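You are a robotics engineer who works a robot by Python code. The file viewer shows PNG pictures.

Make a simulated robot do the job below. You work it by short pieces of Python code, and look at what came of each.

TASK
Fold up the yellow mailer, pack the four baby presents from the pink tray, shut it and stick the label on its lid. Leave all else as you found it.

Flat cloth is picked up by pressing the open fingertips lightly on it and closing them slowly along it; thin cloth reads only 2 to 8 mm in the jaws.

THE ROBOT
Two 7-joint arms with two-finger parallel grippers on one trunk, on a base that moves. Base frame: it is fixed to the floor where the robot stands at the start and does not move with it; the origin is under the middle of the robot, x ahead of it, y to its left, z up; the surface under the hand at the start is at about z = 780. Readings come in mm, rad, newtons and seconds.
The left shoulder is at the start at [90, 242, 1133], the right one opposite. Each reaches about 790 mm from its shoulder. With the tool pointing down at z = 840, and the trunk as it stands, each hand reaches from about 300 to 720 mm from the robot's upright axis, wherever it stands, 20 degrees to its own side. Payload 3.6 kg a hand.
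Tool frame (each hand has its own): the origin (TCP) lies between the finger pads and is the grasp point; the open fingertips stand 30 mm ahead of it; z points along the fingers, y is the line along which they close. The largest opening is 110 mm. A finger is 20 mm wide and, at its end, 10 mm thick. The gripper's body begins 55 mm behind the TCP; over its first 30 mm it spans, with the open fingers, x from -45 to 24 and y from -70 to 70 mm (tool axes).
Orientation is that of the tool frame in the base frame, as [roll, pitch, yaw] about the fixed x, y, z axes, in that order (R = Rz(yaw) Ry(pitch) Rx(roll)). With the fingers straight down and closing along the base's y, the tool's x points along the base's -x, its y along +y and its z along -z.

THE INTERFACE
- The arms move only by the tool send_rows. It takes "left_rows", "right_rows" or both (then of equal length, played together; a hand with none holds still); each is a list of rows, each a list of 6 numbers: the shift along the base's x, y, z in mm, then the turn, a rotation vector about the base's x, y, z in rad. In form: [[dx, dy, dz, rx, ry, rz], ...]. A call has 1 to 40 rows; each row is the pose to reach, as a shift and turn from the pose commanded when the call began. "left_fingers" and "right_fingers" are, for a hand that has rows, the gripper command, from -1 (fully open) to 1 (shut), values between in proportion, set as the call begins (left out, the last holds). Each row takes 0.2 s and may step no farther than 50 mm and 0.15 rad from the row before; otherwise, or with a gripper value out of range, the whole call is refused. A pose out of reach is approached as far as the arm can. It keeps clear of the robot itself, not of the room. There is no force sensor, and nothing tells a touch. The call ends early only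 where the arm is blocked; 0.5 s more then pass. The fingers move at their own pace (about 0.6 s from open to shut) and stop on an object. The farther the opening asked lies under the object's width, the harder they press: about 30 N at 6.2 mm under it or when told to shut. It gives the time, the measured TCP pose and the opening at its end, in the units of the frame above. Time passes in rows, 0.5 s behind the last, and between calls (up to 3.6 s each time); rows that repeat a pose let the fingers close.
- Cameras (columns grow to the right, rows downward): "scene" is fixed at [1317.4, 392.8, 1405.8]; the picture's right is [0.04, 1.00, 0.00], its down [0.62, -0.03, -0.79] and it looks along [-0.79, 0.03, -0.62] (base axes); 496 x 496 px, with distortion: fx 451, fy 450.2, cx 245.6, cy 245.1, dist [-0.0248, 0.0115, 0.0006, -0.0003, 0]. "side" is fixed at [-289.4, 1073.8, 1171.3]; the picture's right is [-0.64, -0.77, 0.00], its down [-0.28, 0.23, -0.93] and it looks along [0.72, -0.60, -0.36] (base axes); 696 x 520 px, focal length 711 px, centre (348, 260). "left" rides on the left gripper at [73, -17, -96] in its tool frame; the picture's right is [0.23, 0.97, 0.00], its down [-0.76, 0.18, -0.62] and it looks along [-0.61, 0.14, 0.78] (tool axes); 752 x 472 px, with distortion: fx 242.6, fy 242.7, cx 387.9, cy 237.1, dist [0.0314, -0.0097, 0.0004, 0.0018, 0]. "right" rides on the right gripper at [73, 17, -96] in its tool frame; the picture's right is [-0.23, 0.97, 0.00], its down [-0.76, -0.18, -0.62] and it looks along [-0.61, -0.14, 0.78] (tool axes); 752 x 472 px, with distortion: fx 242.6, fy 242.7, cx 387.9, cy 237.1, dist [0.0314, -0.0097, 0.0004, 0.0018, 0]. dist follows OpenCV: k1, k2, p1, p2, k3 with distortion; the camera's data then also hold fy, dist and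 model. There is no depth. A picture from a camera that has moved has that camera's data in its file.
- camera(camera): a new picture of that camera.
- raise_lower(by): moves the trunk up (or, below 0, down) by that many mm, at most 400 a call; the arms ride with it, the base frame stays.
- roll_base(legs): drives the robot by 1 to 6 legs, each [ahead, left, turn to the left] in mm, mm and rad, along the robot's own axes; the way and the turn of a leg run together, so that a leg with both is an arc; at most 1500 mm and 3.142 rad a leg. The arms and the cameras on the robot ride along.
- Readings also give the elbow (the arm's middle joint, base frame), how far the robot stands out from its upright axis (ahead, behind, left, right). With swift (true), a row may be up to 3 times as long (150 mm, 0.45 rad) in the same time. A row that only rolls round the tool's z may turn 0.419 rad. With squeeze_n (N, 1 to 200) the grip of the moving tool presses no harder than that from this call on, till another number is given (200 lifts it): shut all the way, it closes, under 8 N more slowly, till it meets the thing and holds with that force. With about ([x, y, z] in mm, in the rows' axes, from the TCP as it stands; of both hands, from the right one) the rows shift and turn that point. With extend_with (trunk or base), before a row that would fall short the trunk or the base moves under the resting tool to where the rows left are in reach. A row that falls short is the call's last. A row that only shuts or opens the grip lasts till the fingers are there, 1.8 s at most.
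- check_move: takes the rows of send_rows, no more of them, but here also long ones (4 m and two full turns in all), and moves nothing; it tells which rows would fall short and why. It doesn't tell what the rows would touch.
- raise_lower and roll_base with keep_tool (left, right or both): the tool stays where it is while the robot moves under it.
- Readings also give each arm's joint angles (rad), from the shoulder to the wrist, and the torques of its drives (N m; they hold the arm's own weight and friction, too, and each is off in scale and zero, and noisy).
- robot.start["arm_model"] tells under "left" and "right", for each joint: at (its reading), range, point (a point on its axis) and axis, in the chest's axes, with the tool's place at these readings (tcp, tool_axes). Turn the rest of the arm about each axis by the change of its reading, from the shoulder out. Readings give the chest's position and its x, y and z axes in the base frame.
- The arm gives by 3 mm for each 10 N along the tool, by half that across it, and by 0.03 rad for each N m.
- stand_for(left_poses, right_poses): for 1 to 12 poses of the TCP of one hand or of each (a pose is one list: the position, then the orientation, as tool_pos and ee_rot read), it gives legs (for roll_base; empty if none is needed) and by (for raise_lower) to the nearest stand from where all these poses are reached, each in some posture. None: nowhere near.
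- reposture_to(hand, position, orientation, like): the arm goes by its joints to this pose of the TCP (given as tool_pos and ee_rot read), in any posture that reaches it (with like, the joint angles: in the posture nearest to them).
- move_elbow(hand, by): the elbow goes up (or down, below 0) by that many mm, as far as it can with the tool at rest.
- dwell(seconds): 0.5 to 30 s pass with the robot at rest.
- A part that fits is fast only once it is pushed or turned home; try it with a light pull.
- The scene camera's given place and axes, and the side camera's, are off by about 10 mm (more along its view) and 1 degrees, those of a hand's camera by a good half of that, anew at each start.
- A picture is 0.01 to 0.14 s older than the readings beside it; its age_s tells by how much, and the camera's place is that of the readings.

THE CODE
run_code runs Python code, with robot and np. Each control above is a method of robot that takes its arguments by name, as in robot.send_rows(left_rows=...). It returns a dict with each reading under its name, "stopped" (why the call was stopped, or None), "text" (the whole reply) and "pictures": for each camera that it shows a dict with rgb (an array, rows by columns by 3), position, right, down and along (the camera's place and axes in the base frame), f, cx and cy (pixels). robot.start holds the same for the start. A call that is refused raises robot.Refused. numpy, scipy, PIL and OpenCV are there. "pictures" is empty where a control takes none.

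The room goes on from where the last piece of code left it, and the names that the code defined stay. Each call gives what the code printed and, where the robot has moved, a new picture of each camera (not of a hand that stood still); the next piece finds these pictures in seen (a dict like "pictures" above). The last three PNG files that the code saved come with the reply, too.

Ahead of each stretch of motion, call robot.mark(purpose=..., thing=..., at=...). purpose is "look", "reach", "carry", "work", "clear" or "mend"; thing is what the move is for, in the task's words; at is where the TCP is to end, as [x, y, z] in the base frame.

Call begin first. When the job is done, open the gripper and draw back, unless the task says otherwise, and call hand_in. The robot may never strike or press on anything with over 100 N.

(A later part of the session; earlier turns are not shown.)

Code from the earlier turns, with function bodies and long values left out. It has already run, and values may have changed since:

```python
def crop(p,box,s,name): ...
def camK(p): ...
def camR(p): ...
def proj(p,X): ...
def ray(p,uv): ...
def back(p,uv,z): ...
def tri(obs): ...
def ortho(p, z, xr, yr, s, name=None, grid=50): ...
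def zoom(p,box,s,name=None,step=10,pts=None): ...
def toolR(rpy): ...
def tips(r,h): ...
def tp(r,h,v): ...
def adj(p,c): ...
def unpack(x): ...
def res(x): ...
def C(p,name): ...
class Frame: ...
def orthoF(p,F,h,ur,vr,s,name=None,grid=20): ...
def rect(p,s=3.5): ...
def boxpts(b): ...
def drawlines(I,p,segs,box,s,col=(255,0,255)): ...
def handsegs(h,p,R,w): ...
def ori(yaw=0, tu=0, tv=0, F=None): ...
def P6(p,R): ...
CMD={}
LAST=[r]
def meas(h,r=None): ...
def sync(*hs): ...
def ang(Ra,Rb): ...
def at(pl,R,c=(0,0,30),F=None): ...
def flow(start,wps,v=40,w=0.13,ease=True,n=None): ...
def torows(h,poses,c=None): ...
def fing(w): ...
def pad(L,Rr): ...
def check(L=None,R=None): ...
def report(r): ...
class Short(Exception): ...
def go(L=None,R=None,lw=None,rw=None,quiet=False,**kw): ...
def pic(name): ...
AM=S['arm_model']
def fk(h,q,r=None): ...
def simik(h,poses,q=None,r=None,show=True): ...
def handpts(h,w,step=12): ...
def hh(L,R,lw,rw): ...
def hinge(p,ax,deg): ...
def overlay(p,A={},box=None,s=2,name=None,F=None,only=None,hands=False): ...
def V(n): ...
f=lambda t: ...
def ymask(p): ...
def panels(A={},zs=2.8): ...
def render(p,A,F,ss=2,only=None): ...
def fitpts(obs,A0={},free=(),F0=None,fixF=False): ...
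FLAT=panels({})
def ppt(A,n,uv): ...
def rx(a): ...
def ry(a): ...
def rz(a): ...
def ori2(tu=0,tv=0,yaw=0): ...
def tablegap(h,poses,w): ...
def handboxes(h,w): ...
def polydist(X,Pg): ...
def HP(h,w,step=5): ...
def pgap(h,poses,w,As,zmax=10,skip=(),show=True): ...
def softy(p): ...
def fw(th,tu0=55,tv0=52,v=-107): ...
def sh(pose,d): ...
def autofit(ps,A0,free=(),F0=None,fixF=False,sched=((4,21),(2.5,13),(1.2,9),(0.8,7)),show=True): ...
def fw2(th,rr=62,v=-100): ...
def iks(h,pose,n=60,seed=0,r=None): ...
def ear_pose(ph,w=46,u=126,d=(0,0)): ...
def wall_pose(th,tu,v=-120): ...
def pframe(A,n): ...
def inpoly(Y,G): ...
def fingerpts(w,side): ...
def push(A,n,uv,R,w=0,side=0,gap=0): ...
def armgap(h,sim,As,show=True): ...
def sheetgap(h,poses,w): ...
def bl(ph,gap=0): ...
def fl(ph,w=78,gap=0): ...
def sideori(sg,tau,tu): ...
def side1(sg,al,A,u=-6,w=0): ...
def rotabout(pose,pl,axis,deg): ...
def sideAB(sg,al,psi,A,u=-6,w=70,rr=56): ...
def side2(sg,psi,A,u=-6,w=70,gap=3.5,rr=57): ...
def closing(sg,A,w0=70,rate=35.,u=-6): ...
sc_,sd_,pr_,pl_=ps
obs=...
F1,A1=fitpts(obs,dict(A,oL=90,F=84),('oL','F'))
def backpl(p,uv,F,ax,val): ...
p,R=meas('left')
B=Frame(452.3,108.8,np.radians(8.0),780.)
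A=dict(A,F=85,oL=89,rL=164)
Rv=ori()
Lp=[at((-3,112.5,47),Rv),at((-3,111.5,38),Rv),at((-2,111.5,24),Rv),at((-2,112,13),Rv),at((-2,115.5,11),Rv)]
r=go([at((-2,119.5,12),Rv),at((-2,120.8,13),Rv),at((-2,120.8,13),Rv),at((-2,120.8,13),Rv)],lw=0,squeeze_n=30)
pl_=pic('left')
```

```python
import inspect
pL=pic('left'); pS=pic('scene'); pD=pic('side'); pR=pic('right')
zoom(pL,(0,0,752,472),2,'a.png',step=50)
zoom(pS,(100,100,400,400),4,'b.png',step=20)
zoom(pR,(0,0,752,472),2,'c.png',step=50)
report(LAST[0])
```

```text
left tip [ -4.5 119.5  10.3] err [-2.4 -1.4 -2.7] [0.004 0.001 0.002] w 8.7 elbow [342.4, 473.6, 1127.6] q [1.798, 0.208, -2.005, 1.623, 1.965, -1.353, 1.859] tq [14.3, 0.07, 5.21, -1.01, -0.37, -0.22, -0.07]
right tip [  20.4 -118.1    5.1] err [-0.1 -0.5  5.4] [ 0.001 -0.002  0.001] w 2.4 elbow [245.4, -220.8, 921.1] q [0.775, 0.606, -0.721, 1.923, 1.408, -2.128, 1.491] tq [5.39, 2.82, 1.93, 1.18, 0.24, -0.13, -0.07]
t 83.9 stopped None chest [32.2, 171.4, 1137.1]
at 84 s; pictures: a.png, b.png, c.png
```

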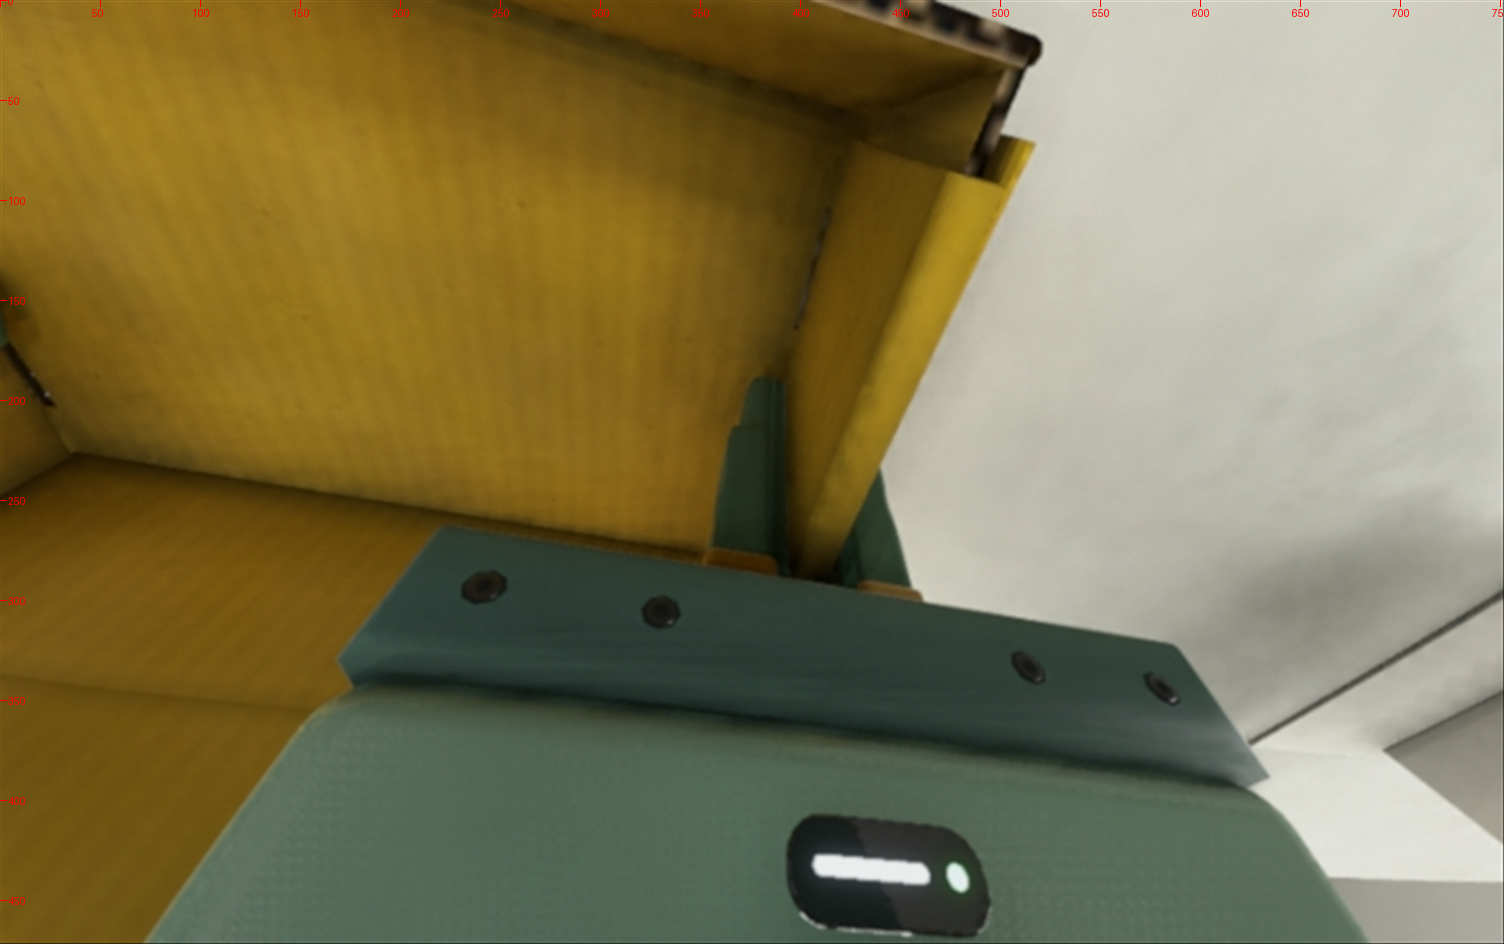

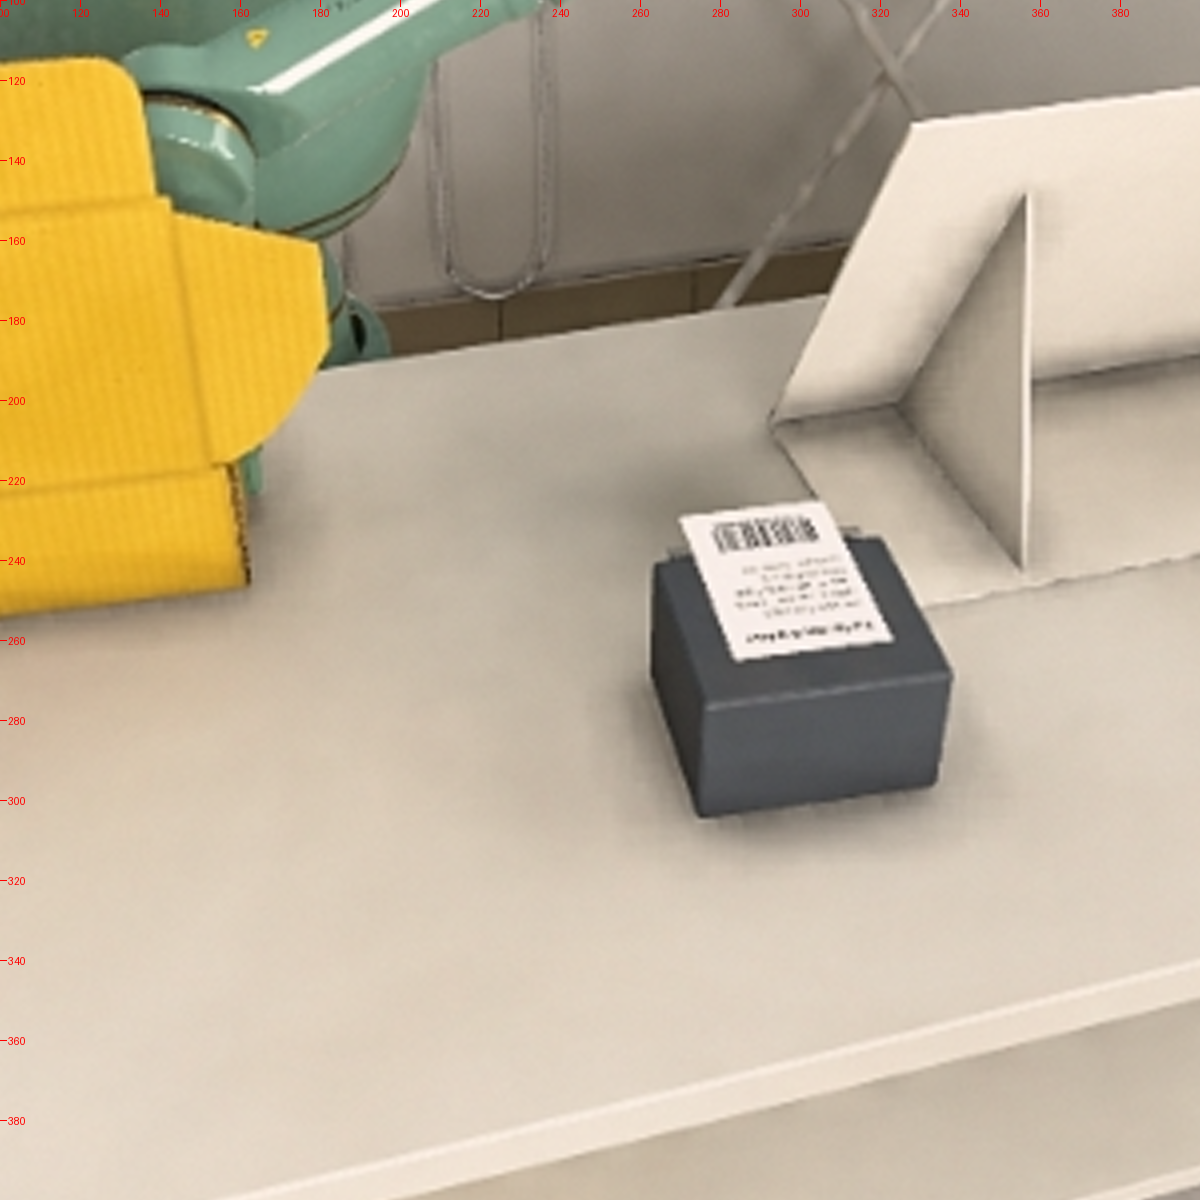

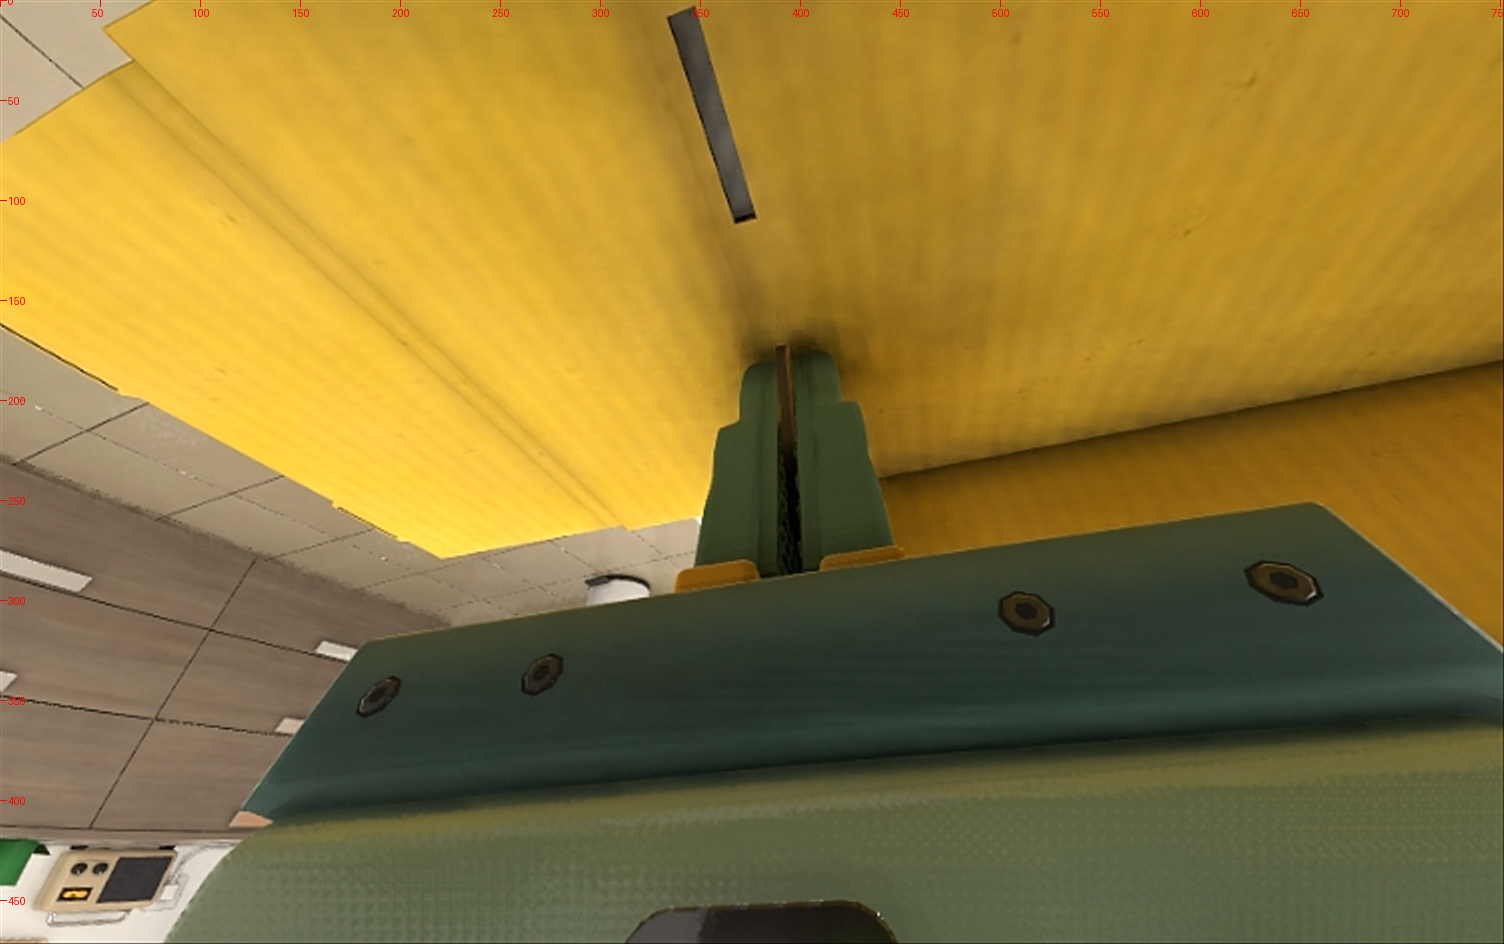

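```python
A['rL']=180; A['oL']=90
zoom(pL,(370,50,470,200),8,'a.png',step=10)
overlay(pL,A,(330,10,540,230),5,'b.png')
zoom(pD,(380,130,620,330),5,'c.png',step=20)
print(FLAT)
```

```text
{'base': array([[ -79. , -123. ,    2.8],
       [  79. , -123. ,    2.8],
       [  79. ,  123. ,    2.8],
       [ -79. ,  123. ,    2.8]]), 'F': array([[ -79. , -120. ,    2.8],
       [ -79. ,  120. ,    2.8],
       [-157. ,  120. ,    2.8],
       [-157. ,   10. ,    2.8],
       [-147. ,    0. ,    2.8],
       [-157. ,  -10. ,    2.8],
       [-157. , -120. ,    2.8]]), 'B': array([[  79. , -120. ,    2.8],
       [  79. ,  120. ,    2.8],
       [ 157. ,  120. ,    2.8],
       [ 157. , -120. ,    2.8]]), 'lid': array([[ 157. , -112. ,    2.8],
       [ 157. ,  112. ,    2.8],
       [ 312. ,  112. ,    2.8],
       [ 312. , -112. ,    2.8]]), 'tuck': array([[ 312. , -107. ,    2.8],
       [ 312. ,  107. ,    2.8],
       [ 363. ,  107. ,    2.8],
       [ 377. ,  101. ,    2.8],
       [ 383. ,   87. ,    2.8],
       [ 383. ,  -87. ,    2.8],
       [ 377. , -101. ,    2.8],
       [ 363. , -107. ,    2.8]]), 'FL': array([[ -82. ,  120. ,    2.8],
       [ -82. ,  191. ,    2.8],
       [ -85. ,  194. ,    2.8],
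       [-138. ,  194. ,    2.8],
       [-150. ,  170. ,    2.8],
       [-153. ,  120. ,    2.8]]), 'BL': array([[ 82. , 120. ,   2.8],
       [ 82. , 191. ,   2.8],
       [ 85. , 194. ,   2.8],
       [138. , 194. ,   2.8],
       [150. , 170. ,   2.8],
       [153. , 120. ,   2.8]]), 'oL': array([[-80. , 123. ,   2.8],
       [ 80. , 123. ,   2.8],
       [ 80. , 202. ,   2.8],
       [-80. , 202. ,   2.8]]), 'iL': array([[-76. , 208. ,   2.8],
       [ 76. , 208. ,   2.8],
       [ 73. , 283.5,   2.8],
       [-73. , 283.5,   2.8]]), 'wL': array([[159. , 112. ,   2.8],
       [162. , 126. ,   2.8],
       [178. , 150. ,   2.8],
       [200. , 169. ,   2.8],
       [226. , 181. ,   2.8],
       [281. , 181. ,   2.8],
       [305. , 112. ,   2.8]]), 'sL1': array([[ 25.5, 114.5,   2.8],
       [ 58. , 114.5,   2.8],
       [ 58. , 119. ,   2.8],
       [ 25.5, 119. ,   2.8]]), 'sL-1': array([[-25.5, 114.5,   2.8],
       [-58. , 114.5,   2.8],
       [-58. , 119. ,   2.8],
       [-25.5, 119. ,   2.8]]), 'FR': array([[ -82. , -120. ,    2.8],
       [ -82. , -191. ,    2.8],
       [ -85. , -194. ,    2.8],
       [-138. , -194. ,    2.8],
       [-150. , -170. ,    2.8],
       [-153. , -120. ,    2.8]]), 'BR': array([[  82. , -120. ,    2.8],
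       [  82. , -191. ,    2.8],
       [  85. , -194. ,    2.8],
       [ 138. , -194. ,    2.8],
       [ 150. , -170. ,    2.8],
       [ 153. , -120. ,    2.8]]), 'oR': array([[ -80. , -123. ,    2.8],
       [  80. , -123. ,    2.8],
       [  80. , -202. ,    2.8],
       [ -80. , -202. ,    2.8]]), 'iR': array([[ -76. , -208. ,    2.8],
       [  76. , -208. ,    2.8],
       [  73. , -283.5,    2.8],
       [ -73. , -283.5,    2.8]]), 'wR': array([[ 159. , -112. ,    2.8],
       [ 162. , -126. ,    2.8],
       [ 178. , -150. ,    2.8],
       [ 200. , -169. ,    2.8],
       [ 226. , -181. ,    2.8],
       [ 281. , -181. ,    2.8],
       [ 305. , -112. ,    2.8]]), 'sR1': array([[  25.5, -114.5,    2.8],
       [  58. , -114.5,    2.8],
       [  58. , -119. ,    2.8],
       [  25.5, -119. ,    2.8]]), 'sR-1': array([[ -25.5, -114.5,    2.8],
       [ -58. , -114.5,    2.8],
       [ -58. , -119. ,    2.8],
       [ -25.5, -119. ,    2.8]])}
at 84 s; pictures: a.png, b.png, c.png
```

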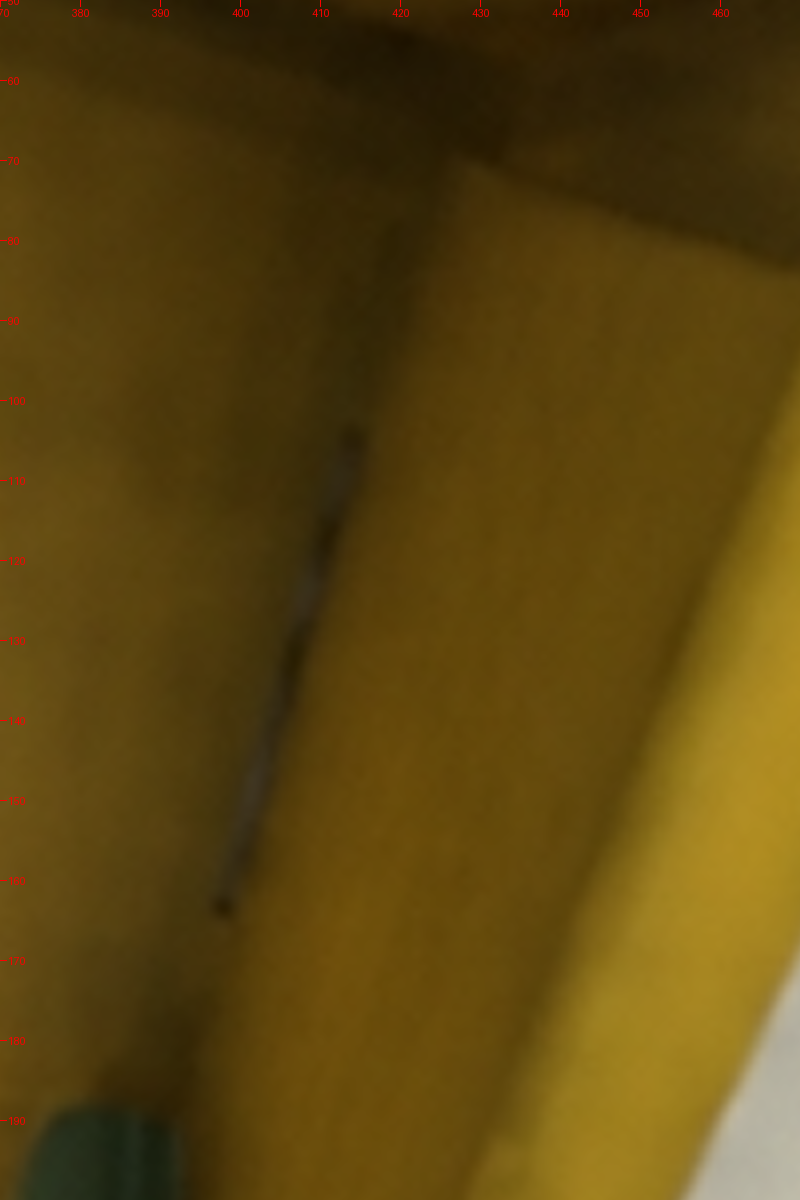

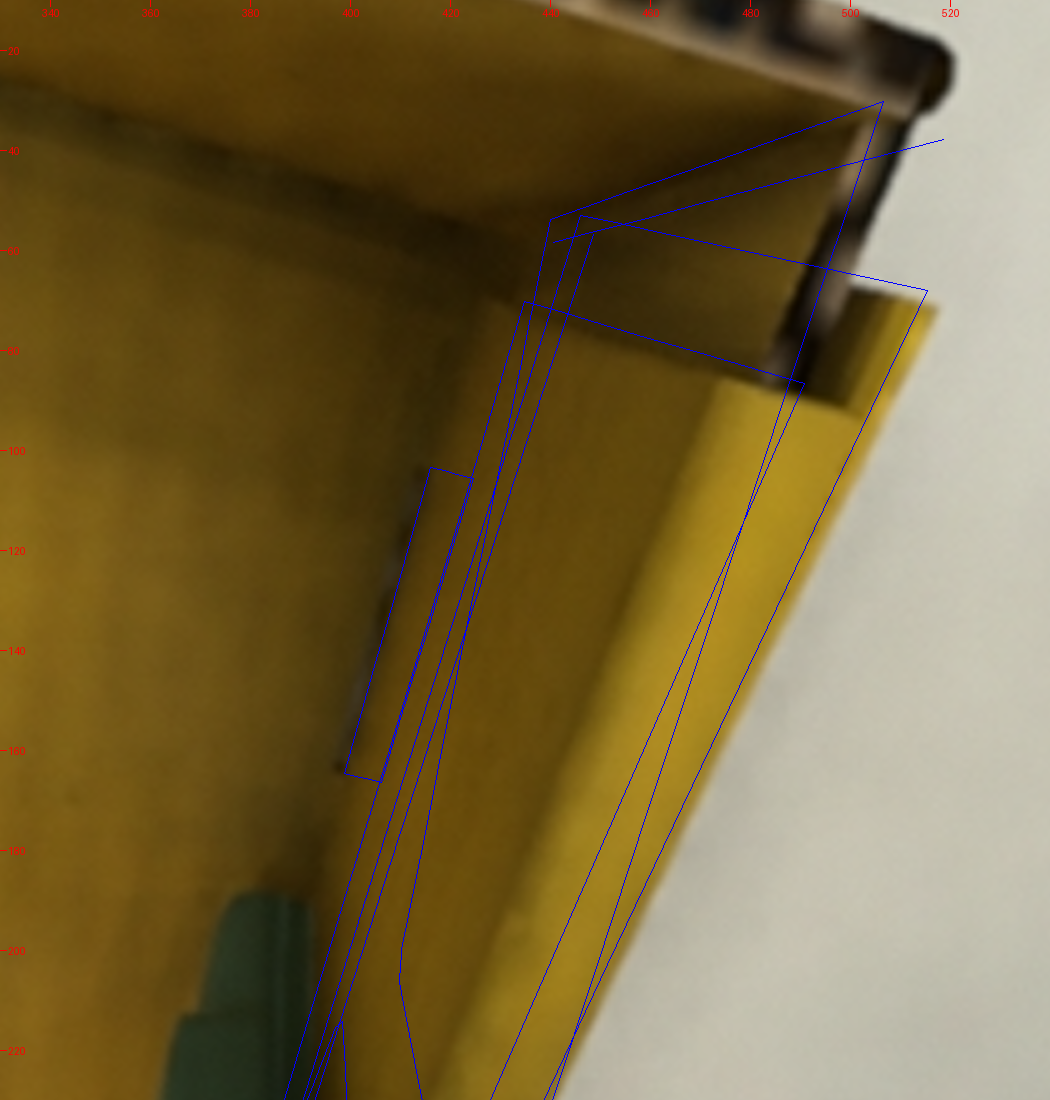

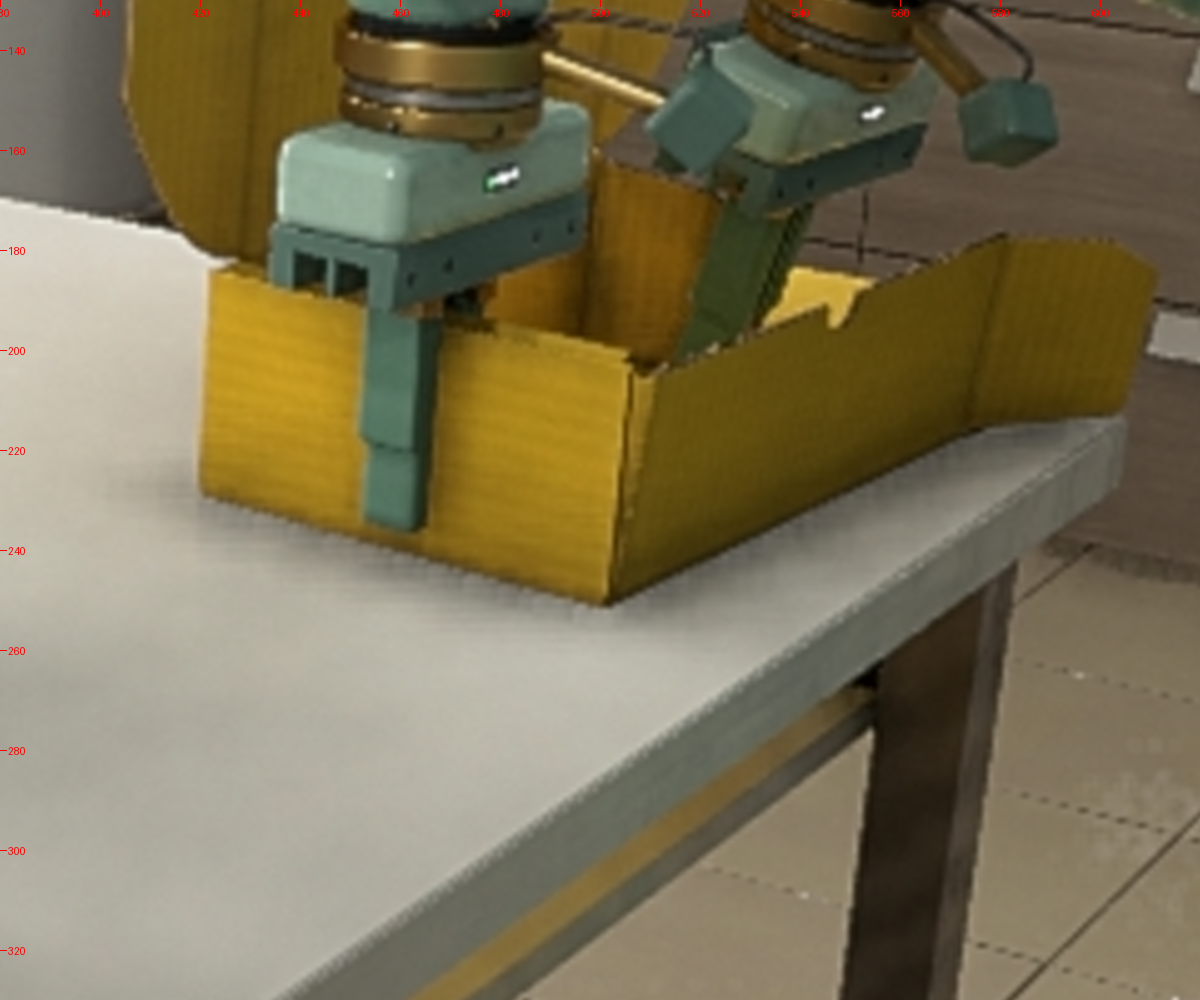

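```python
overlay(pD,A,(380,60,660,300),4,'a.png')
overlay(pS,A,(0,90,200,290),5,'b.png')
```

```text
at 84 s; pictures: a.png, b.png
```

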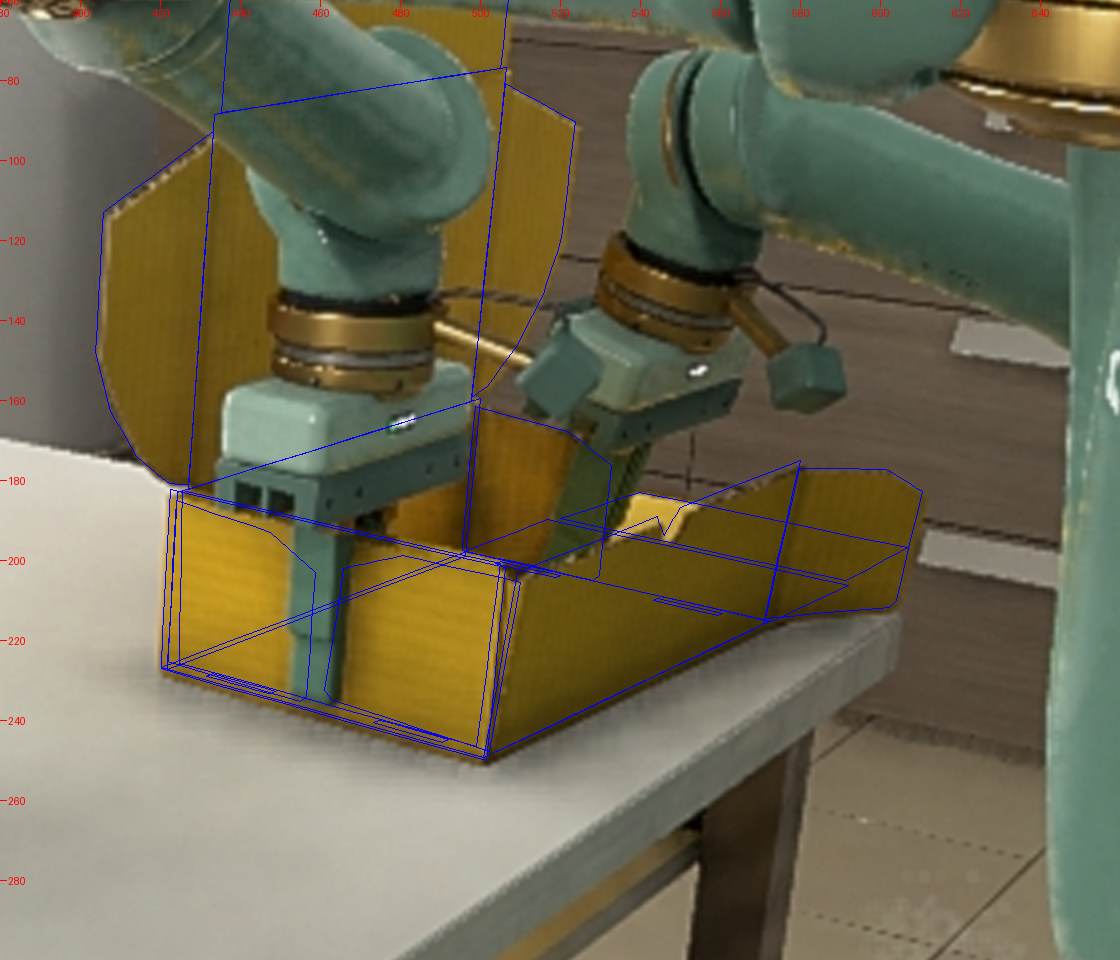

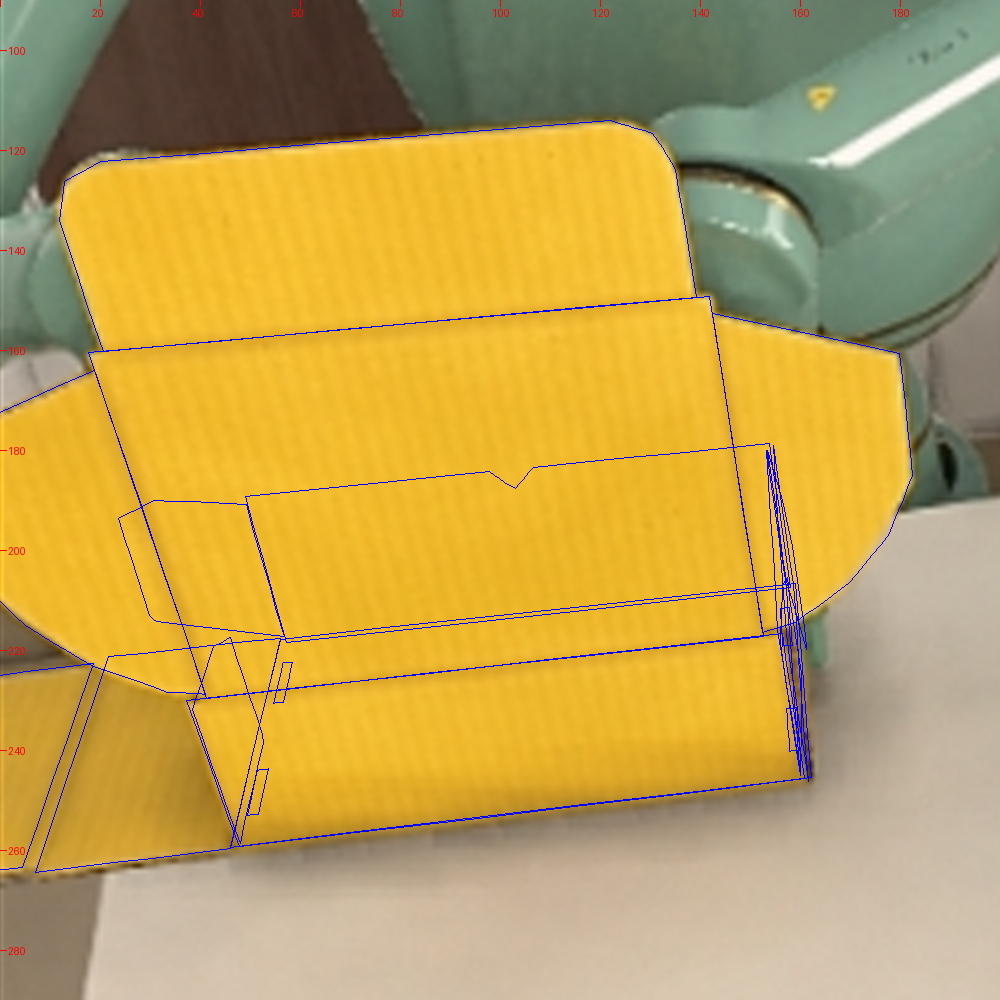

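```python
Rv=ori(tu=0)
def earpose(th,r=52,hgt=48,w=14,gap=0):
    A2=dict(A); A2['FR']=th
    return push(A2,'FR',(-79-hgt,-120-r),Rv,w=w,side=0,gap=gap)
R1=flow(CMD['right'],[at((14,-118.5,22),ori(tu=13)),at((-12,-124,70),ori(tu=8)),at((-70,-150,100),ori(tu=2)),at((-122,-162,92),Rv),earpose(-25,gap=9)],v=42)
ths=list(np.linspace(-20,166,13))
R2=[earpose(t,r=np.interp(t,[-25,60,100,166],[52,48,48,54]),hgt=46) for t in ths]
for p in R1+R2: print(B.l(p[0]+p[1][:,2]*30).round(0),end=' ')
print()
As=[A]*len(R1)+[{**A,'FR':t,'BR':81} for t in ths]
pgap('right',R1+R2,14,As)
pgap('right',R1+R2,14,As,zmax=40,skip=('FR',))
hh(None,R1+R2,9,14)
sim=simik('right',R1+R2); armgap('right',sim,As)
print([o[3][3].round(0).tolist() for o in sim][::4]); print(np.array(AM['right']['range']).round(2).tolist())
check(None,R1+R2)
```

```text
[  14. -118.   21.] [   3. -121.   48.] [ -16. -125.   74.] [ -49. -141.   95.] [ -88. -155.   99.] [-121. -162.   93.] [-128. -160.   74.] [-129. -156.   45.] [-116. -163.   44.] [-100. -170.   46.] [ -90. -173.   47.] [ -79. -173.   48.] [ -67. -171.   49.] [ -55. -166.   50.] [ -43. -153.   51.] [ -36. -139.   51.] [ -32. -127.   52.] [ -30. -112.   52.] [-34. -97.  51.] [-43. -82.  51.] [-57. -71.  50.] 
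panel gap BR:4 BR:7 BR:36 F:42 F:43 FR:41 FR:25 FR:7 FR:-1 FR:0 FR:-1 FR:-1 FR:-1 FR:-1 FR:-1 FR:-1 FR:-1 FR:-1 FR:-1 FR:1 FR:2
panel gap BR:4 BR:5 BR:17 F:30 F:26 F:37 F:38 F:35 F:29 F:28 F:30 F:31 F:30 F:31 F:33 BR:30 BR:26 BR:25 BR:34 F:29 F:15
hand gap [125 127 133 153 173 188 187 183 184 185 185 183 179 173 160 146 134 119 103  89  78]
right maxerr 0.2 0.0 margin [1.91 1.02 1.58 0.16 0.66 0.43 0.99] qend [ 1.04  0.65 -0.99  2.05  2.03 -2.43  2.02]
arm gap wR:50 wR:54 lid:65 tuck:90 tuck:125 F:137 FR:119 FR:92 FR:89 FR:89 FR:89 FR:90 FR:90 wR:82 wR:70 wR:62 wR:58 tuck:56 tuck:60 tuck:68 tuck:82
[[252.0, -222.0, 931.0], [244.0, -299.0, 1014.0], [206.0, -307.0, 983.0], [231.0, -288.0, 980.0], [272.0, -245.0, 974.0], [288.0, -222.0, 971.0]]
[[-1.15, 2.97], [-0.4, 2.57], [-2.57, 2.57], [0.03, 2.51], [-2.86, 2.86], [-2.86, 2.86], [-3.0, 3.0]]
every row is in reach
at 84 s; pictures: scene, side
```

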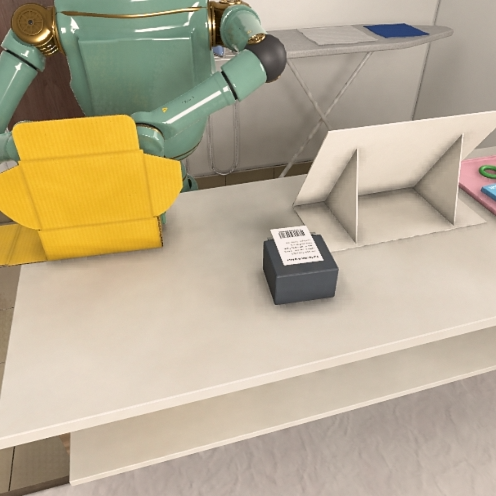

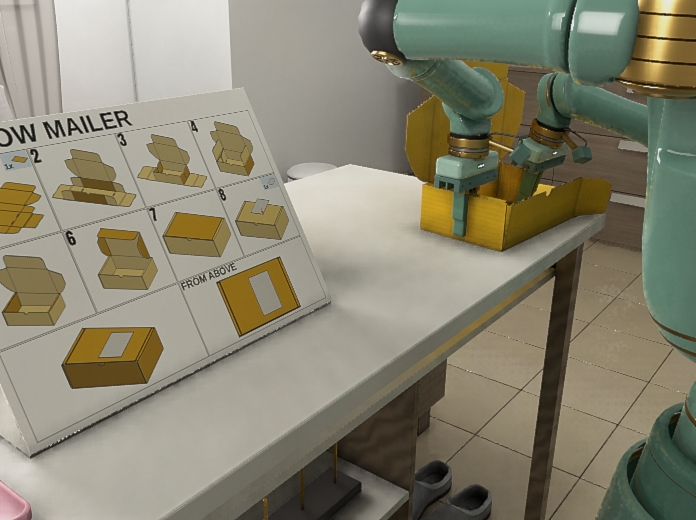

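```python
Lp=at((-4,120,4.5),ori())
robot.mark(purpose='work',thing='left side wall of the yellow mailer: press its top down',at=Lp[0].round().tolist())
go(L=flow(CMD['left'],[Lp],n=3))
R0a=[at((20.4,-118.1,4),ori(tu=14)),at((20,-118.2,7),ori(tu=14))]
R1=R0a+flow(R0a[-1],[at((14,-118.5,24),ori(tu=13)),at((-12,-124,70),ori(tu=8)),at((-70,-150,98),ori(tu=2)),at((-122,-162,90),Rv),earpose(-25,hgt=43,gap=9)],v=42)
ths=list(np.linspace(-20,166,13))
R2=[earpose(t,r=np.interp(t,[-25,60,100,166],[52,48,48,54]),hgt=41) for t in ths]
robot.mark(purpose='work',thing='right front ear of the yellow mailer: fold it in',at=R2[-1][0].round().tolist())
go(R=R1+R2,rw=14)
```

```text
left tip [ -4.5 119.3  10.3] err [-0.5 -0.8  5.8] [0.006 0.001 0.002] w 8.7 elbow [342.9, 473.9, 1129.6] q [1.794, 0.204, -2.005, 1.614, 1.967, -1.356, 1.855] tq [5.85, -2.98, 0.97, -0.64, -0.27, 0.65, -0.05]
right tip [  20.4 -118.1    5.1] err [-0.1 -0.5  5.4] [ 0.001 -0.004  0.001] w 2.4 elbow [246.9, -218.9, 921.9] q [0.773, 0.606, -0.721, 1.92, 1.405, -2.124, 1.487] tq [5.48, 1.75, 1.59, 1.55, 0.64, -0.03, -0.1]
t 84.7 stopped None chest [31.4, 171.3, 1136.1]
left tip [ -4.5 119.   10. ] err [-0.5 -1.2  5.5] [0.006 0.001 0.004] w 8.9 elbow [342.9, 473.9, 1129.6] q [1.796, 0.202, -2.005, 1.618, 1.965, -1.354, 1.861] tq [6.69, -1.68, 0.99, -0.58, -0.43, 0.6, -0.08]
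right tip [-54.3 -70.2  45.1] err [1.8 0.8 0.5] [-0.002 -0.003  0.008] w 14.5 elbow [289.3, -225.1, 969.9] q [1.049, 0.653, -1.007, 2.046, 1.995, -2.386, 1.981] tq [11.17, 2.41, 6.56, 2.57, 0.04, -0.19, 0.04]
t 90.1 stopped None chest [32.4, 170.5, 1138.0]
at 90 s; pictures: scene, right, side
```

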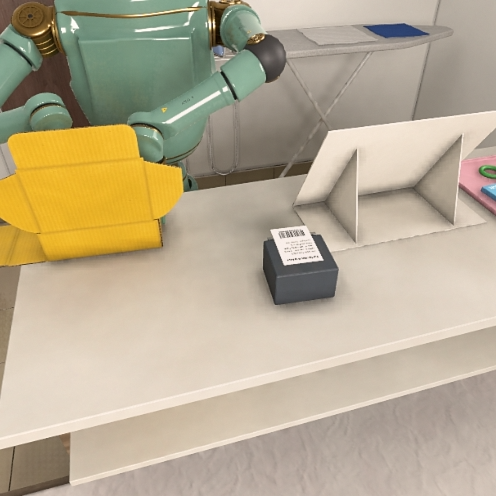

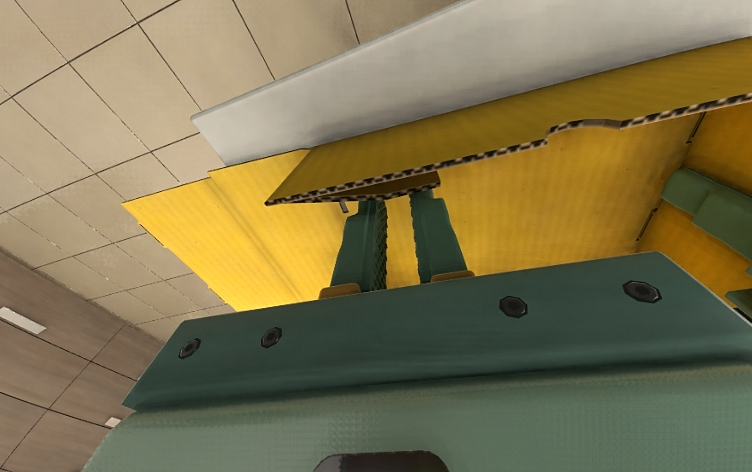

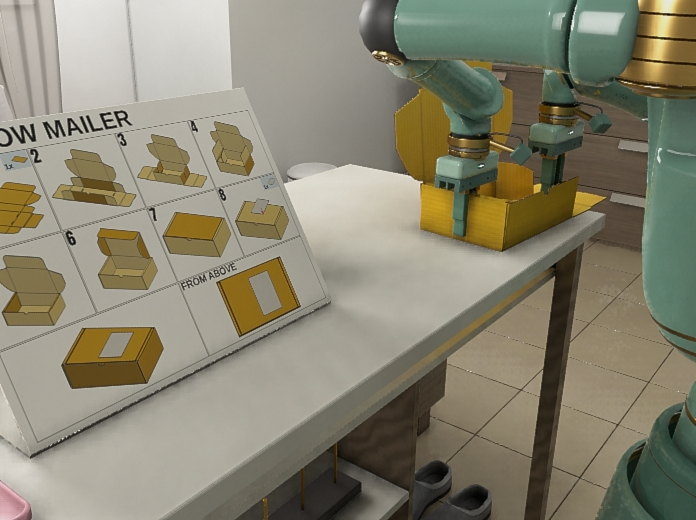

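```python
pS=V('scene'); pD=V('side'); pR=V('right')
A.update(FR=166,BR=81,B=84)
F1,A1=autofit([pS],A,free=('B','lid'),fixF=True)
overlay(pS,A1,(0,90,200,290),5,'b.png')
overlay(pD,A1,(380,40,660,280),4,'a.png')
overlay(pR,A1,(100,0,752,330),2,'c.png')
```

```text
frame [452.3 108.8 780. ] 8.0 {'B': 81.4, 'lid': 3.0}
at 90 s; pictures: b.png, a.png, c.png
```

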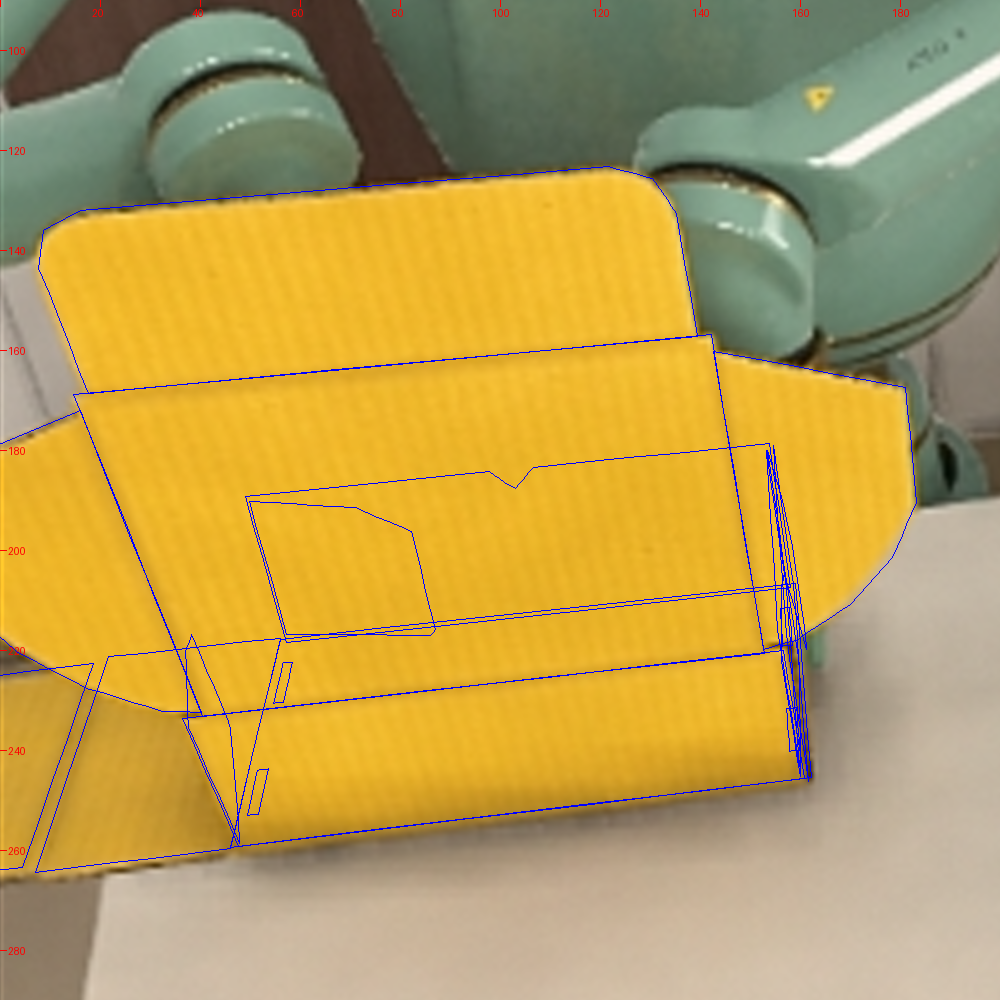

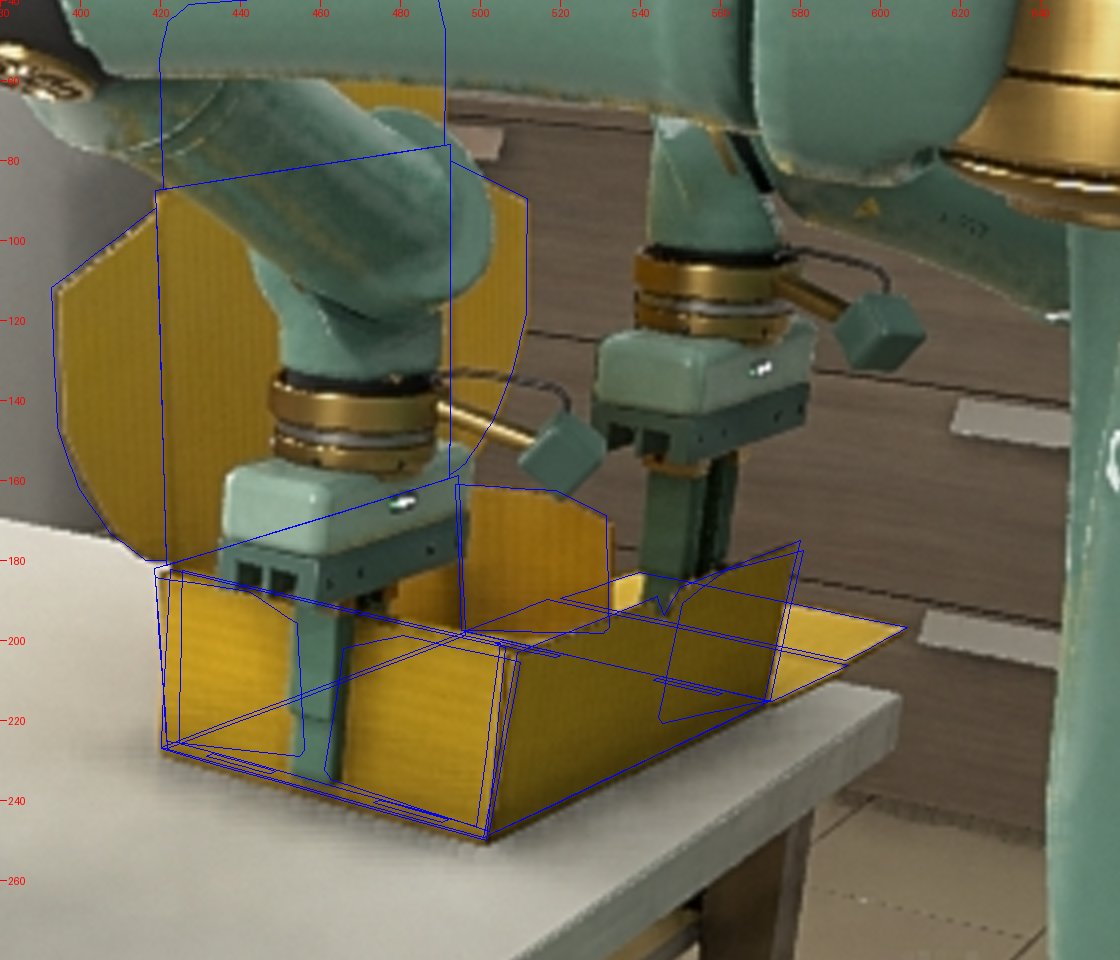

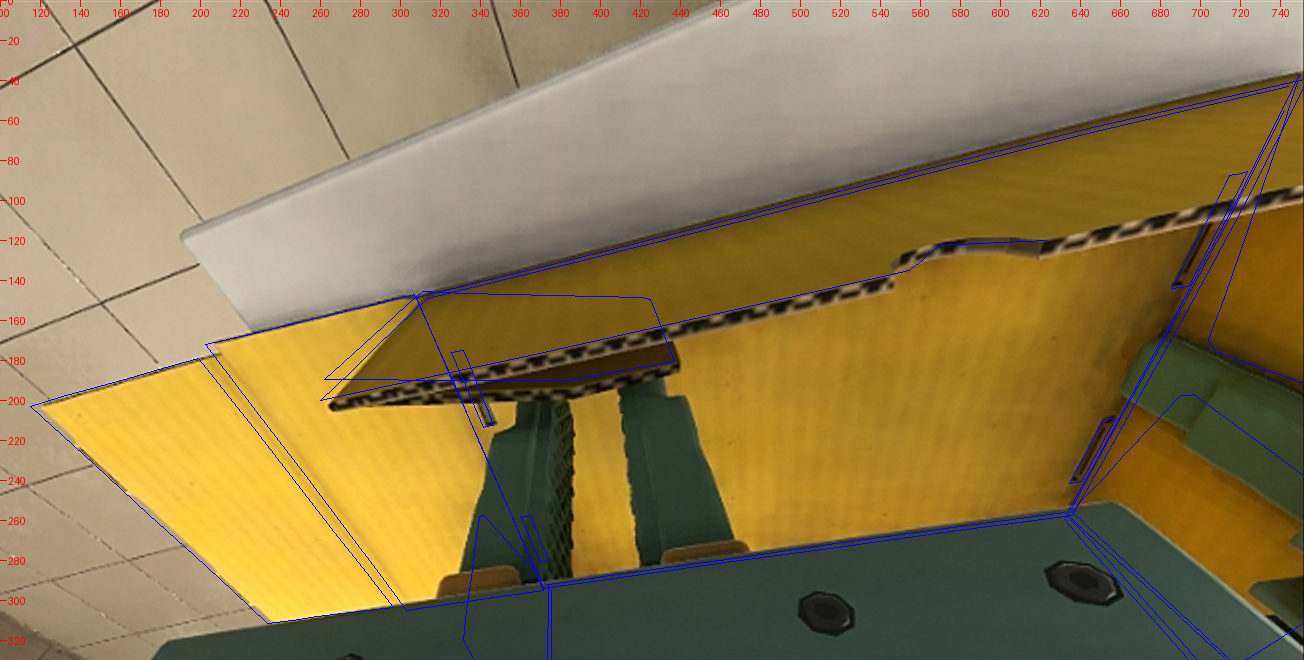

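```python
A.update(B=81.4,lid=3,FR=84,F=86)
print('cabinet foot',[back(pR,uv,0).round(0) for uv in[(0,250),(70,310),(130,355)]])
Aw=dict(A)
def P1(al): return side1(-1,al,Aw,w=70)
s0=P1(0)
pre=(s0[0]-s0[1][:,2]*26+np.array([0,0,-7]),s0[1]); pre2=sh(s0,(0,0,-7))
Ra=flow(CMD['right'],[at((-40,-82,62),Rv),at((-34,-112,96),ori(tv=6,tu=2)),at((-25,-200,100),ori(tv=26,tu=7)),at((-16,-312,50),ori(tv=47,tu=12)),pre,pre2],v=45)
als=[0,7,15,24,33,42,51,60,69,78,86]
Rb=[P1(a) for a in als]
for p in Ra+Rb: print(B.l(p[0]+p[1][:,2]*30).round(0),end=' ')
print()
As=[Aw]*len(Ra)+[{**Aw,'oR':a} for a in als]
pgap('right',Ra+Rb,70,As,zmax=40); tablegap('right',Ra+Rb,70)
for al,ps in[(45,0),(60,2),(75,4),(88,6),(90,15),(90,30),(90,60),(90,100)]:
    P,g=sideAB(-1,al,ps,Aw); print(al,ps,B.l(P[0]+P[1][:,2]*30).round(0),g)
for ps in[10,25,45,60,80,100,120,135,150,165,180]:
    P,w,g=side2(-1,ps,Aw); print(ps,B.l(P[0]+P[1][:,2]*30).round(0),round(w),round(g,1))
sim=simik('right',Ra+Rb); armgap('right',sim,As); print([o[3][3].round(0).tolist() for o in sim][::4])
```

```text
cabinet foot [array([[ 1014., -2062.,     0.]]), array([[ 1533., -2153.,     0.]]), array([[ 2143., -2220.,     0.]])]
[-42. -80.  59.] [-36. -92.  78.] [ -34. -110.   96.] [ -32. -130.   97.] [ -29. -152.   98.] [ -27. -179.   99.] [ -24. -209.  100.] [ -22. -251.   91.] [ -19. -291.   74.] [ -16. -311.   54.] [ -15. -312.   29.] [ -14. -312.   -4.] [ -13. -311.  -32.] [ -12. -310.  -50.] [  -6. -290.  -61.] [  -6. -290.  -54.] [  -6. -291.  -28.] [  -6. -289.   -5.] [  -6. -282.   20.] [  -6. -271.   42.] [  -6. -258.   62.] [  -6. -242.   78.] [  -6. -222.   92.] [  -6. -201.  102.] [  -6. -178.  109.] [  -6. -156.  112.] 
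panel gap FR:-1 FR:1 FR:24 FR:38 FR:30 FR:39 FR:60 iR:62 iR:57 iR:56 iR:48 iR:20 iR:0 iR:11 iR:5 iR:-1 iR:-1 iR:-1 iR:-1 iR:-1 iR:-1 iR:-1 iR:-1 iR:-1 iR:-1 iR:-1
table gap [ 59  76  91  88  86  89 100 116 125 128 116 104 100 100  81  81  82  85  91  97 100  92  84  76  71  72]
45 0 [  -6. -250.   65.] 77.7
60 2 [  -6. -219.   90.] 69.6
75 4 [  -6. -183.  106.] 56.1
88 6 [  -6. -149.  111.] 41.5
90 15 [  -6. -135.  111.] 31.4
90 30 [  -6. -121.  106.] 18.4
90 60 [  -6. -104.   93.] 7.8
90 100 [  -6. -101.   69.] 10.6
10 [  -6. -144.  103.] 70 41.1
25 [  -6. -131.  104.] 70 30.7
45 [  -6. -114.  100.] 70 16.2
60 [  -6. -105.   95.] 70 9.5
80 [  -6. -100.   83.] 70 7.5
100 [  -6. -100.   69.] 70 9.6
120 [ -6. -99.  55.] 58 3.5
135 [  -6. -103.   45.] 50 3.5
150 [  -6. -108.   35.] 39 3.5
165 [  -6. -114.   27.] 25 1.7
180 [  -6. -120.   23.] 9 -0.0
right maxerr 0.2 0.001 margin [1.65 1.04 1.57 0.48 0.41 0.46 1.04] qend [ 0.55  0.74 -0.1   1.61  2.44 -1.93  0.92]
arm gap lid:96 lid:95 lid:99 wR:102 wR:105 wR:115 wR:136 wR:171 iR:177 iR:169 iR:151 iR:131 iR:119 iR:113 iR:91 iR:93 iR:97 iR:99 iR:101 iR:103 iR:105 iR:107 iR:110 iR:113 iR:116 iR:118
[[295.0, -225.0, 984.0], [236.0, -286.0, 982.0], [171.0, -312.0, 964.0], [193.0, -266.0, 924.0], [193.0, -259.0, 918.0], [180.0, -285.0, 936.0], [187.0, -277.0, 932.0]]
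at 90 s; pictures: none, as the robot has not moved
```

```python
pre=(s0[0]-s0[1][:,2]*22+B.R@np.array([0,-6,-3]),s0[1])
Ra=flow(CMD['right'],[at((-40,-82,62),Rv),at((-34,-112,96),ori(tv=6,tu=2)),at((-25,-205,100),ori(tv=26,tu=7)),at((-16,-318,50),ori(tv=47,tu=12)),at((-13,-326,-25),s0[1]),pre,sh(s0,(0,0,-5))],v=46)
als=[2,8,15]; Rb=[P1(a) for a in als]
As=[Aw]*len(Ra)+[{**Aw,'oR':a} for a in als]
pgap('right',Ra+Rb,70,As,zmax=40); t=check(None,Ra+Rb)
if 'every row' in t:
    robot.mark(purpose='reach',thing='right side wall of the yellow mailer',at=Rb[-1][0].round().tolist())
    go(R=Ra+Rb,rw=70)
```

```text
panel gap FR:-1 FR:2 FR:25 FR:37 FR:30 FR:41 FR:65 iR:62 iR:59 iR:60 iR:52 iR:26 iR:13 iR:10 iR:3 iR:-1 iR:-1 iR:-1
every row is in reach
left tip [ -4.5 118.7  10. ] err [-0.4 -1.4  5.5] [0.006 0.001 0.004] w 8.9 elbow [343.8, 474.1, 1128.2] q [1.798, 0.204, -2.005, 1.62, 1.965, -1.354, 1.861] tq [6.35, -1.68, 1.16, -0.77, -0.24, 0.59, -0.2]
right tip [  -7.5 -290.3   -5.6] err [-1.3 -1.5 -0.3] [-0.011  0.     0.006] w 69.8 elbow [187.1, -263.7, 920.8] q [0.534, 0.705, 0.068, 1.1, 2.307, -2.093, 0.476] tq [10.29, 10.76, 4.29, 4.81, 0.98, 0.15, 0.1]
t 94.2 stopped None chest [32.5, 170.3, 1137.8]
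at 94 s; pictures: scene, right, side
```

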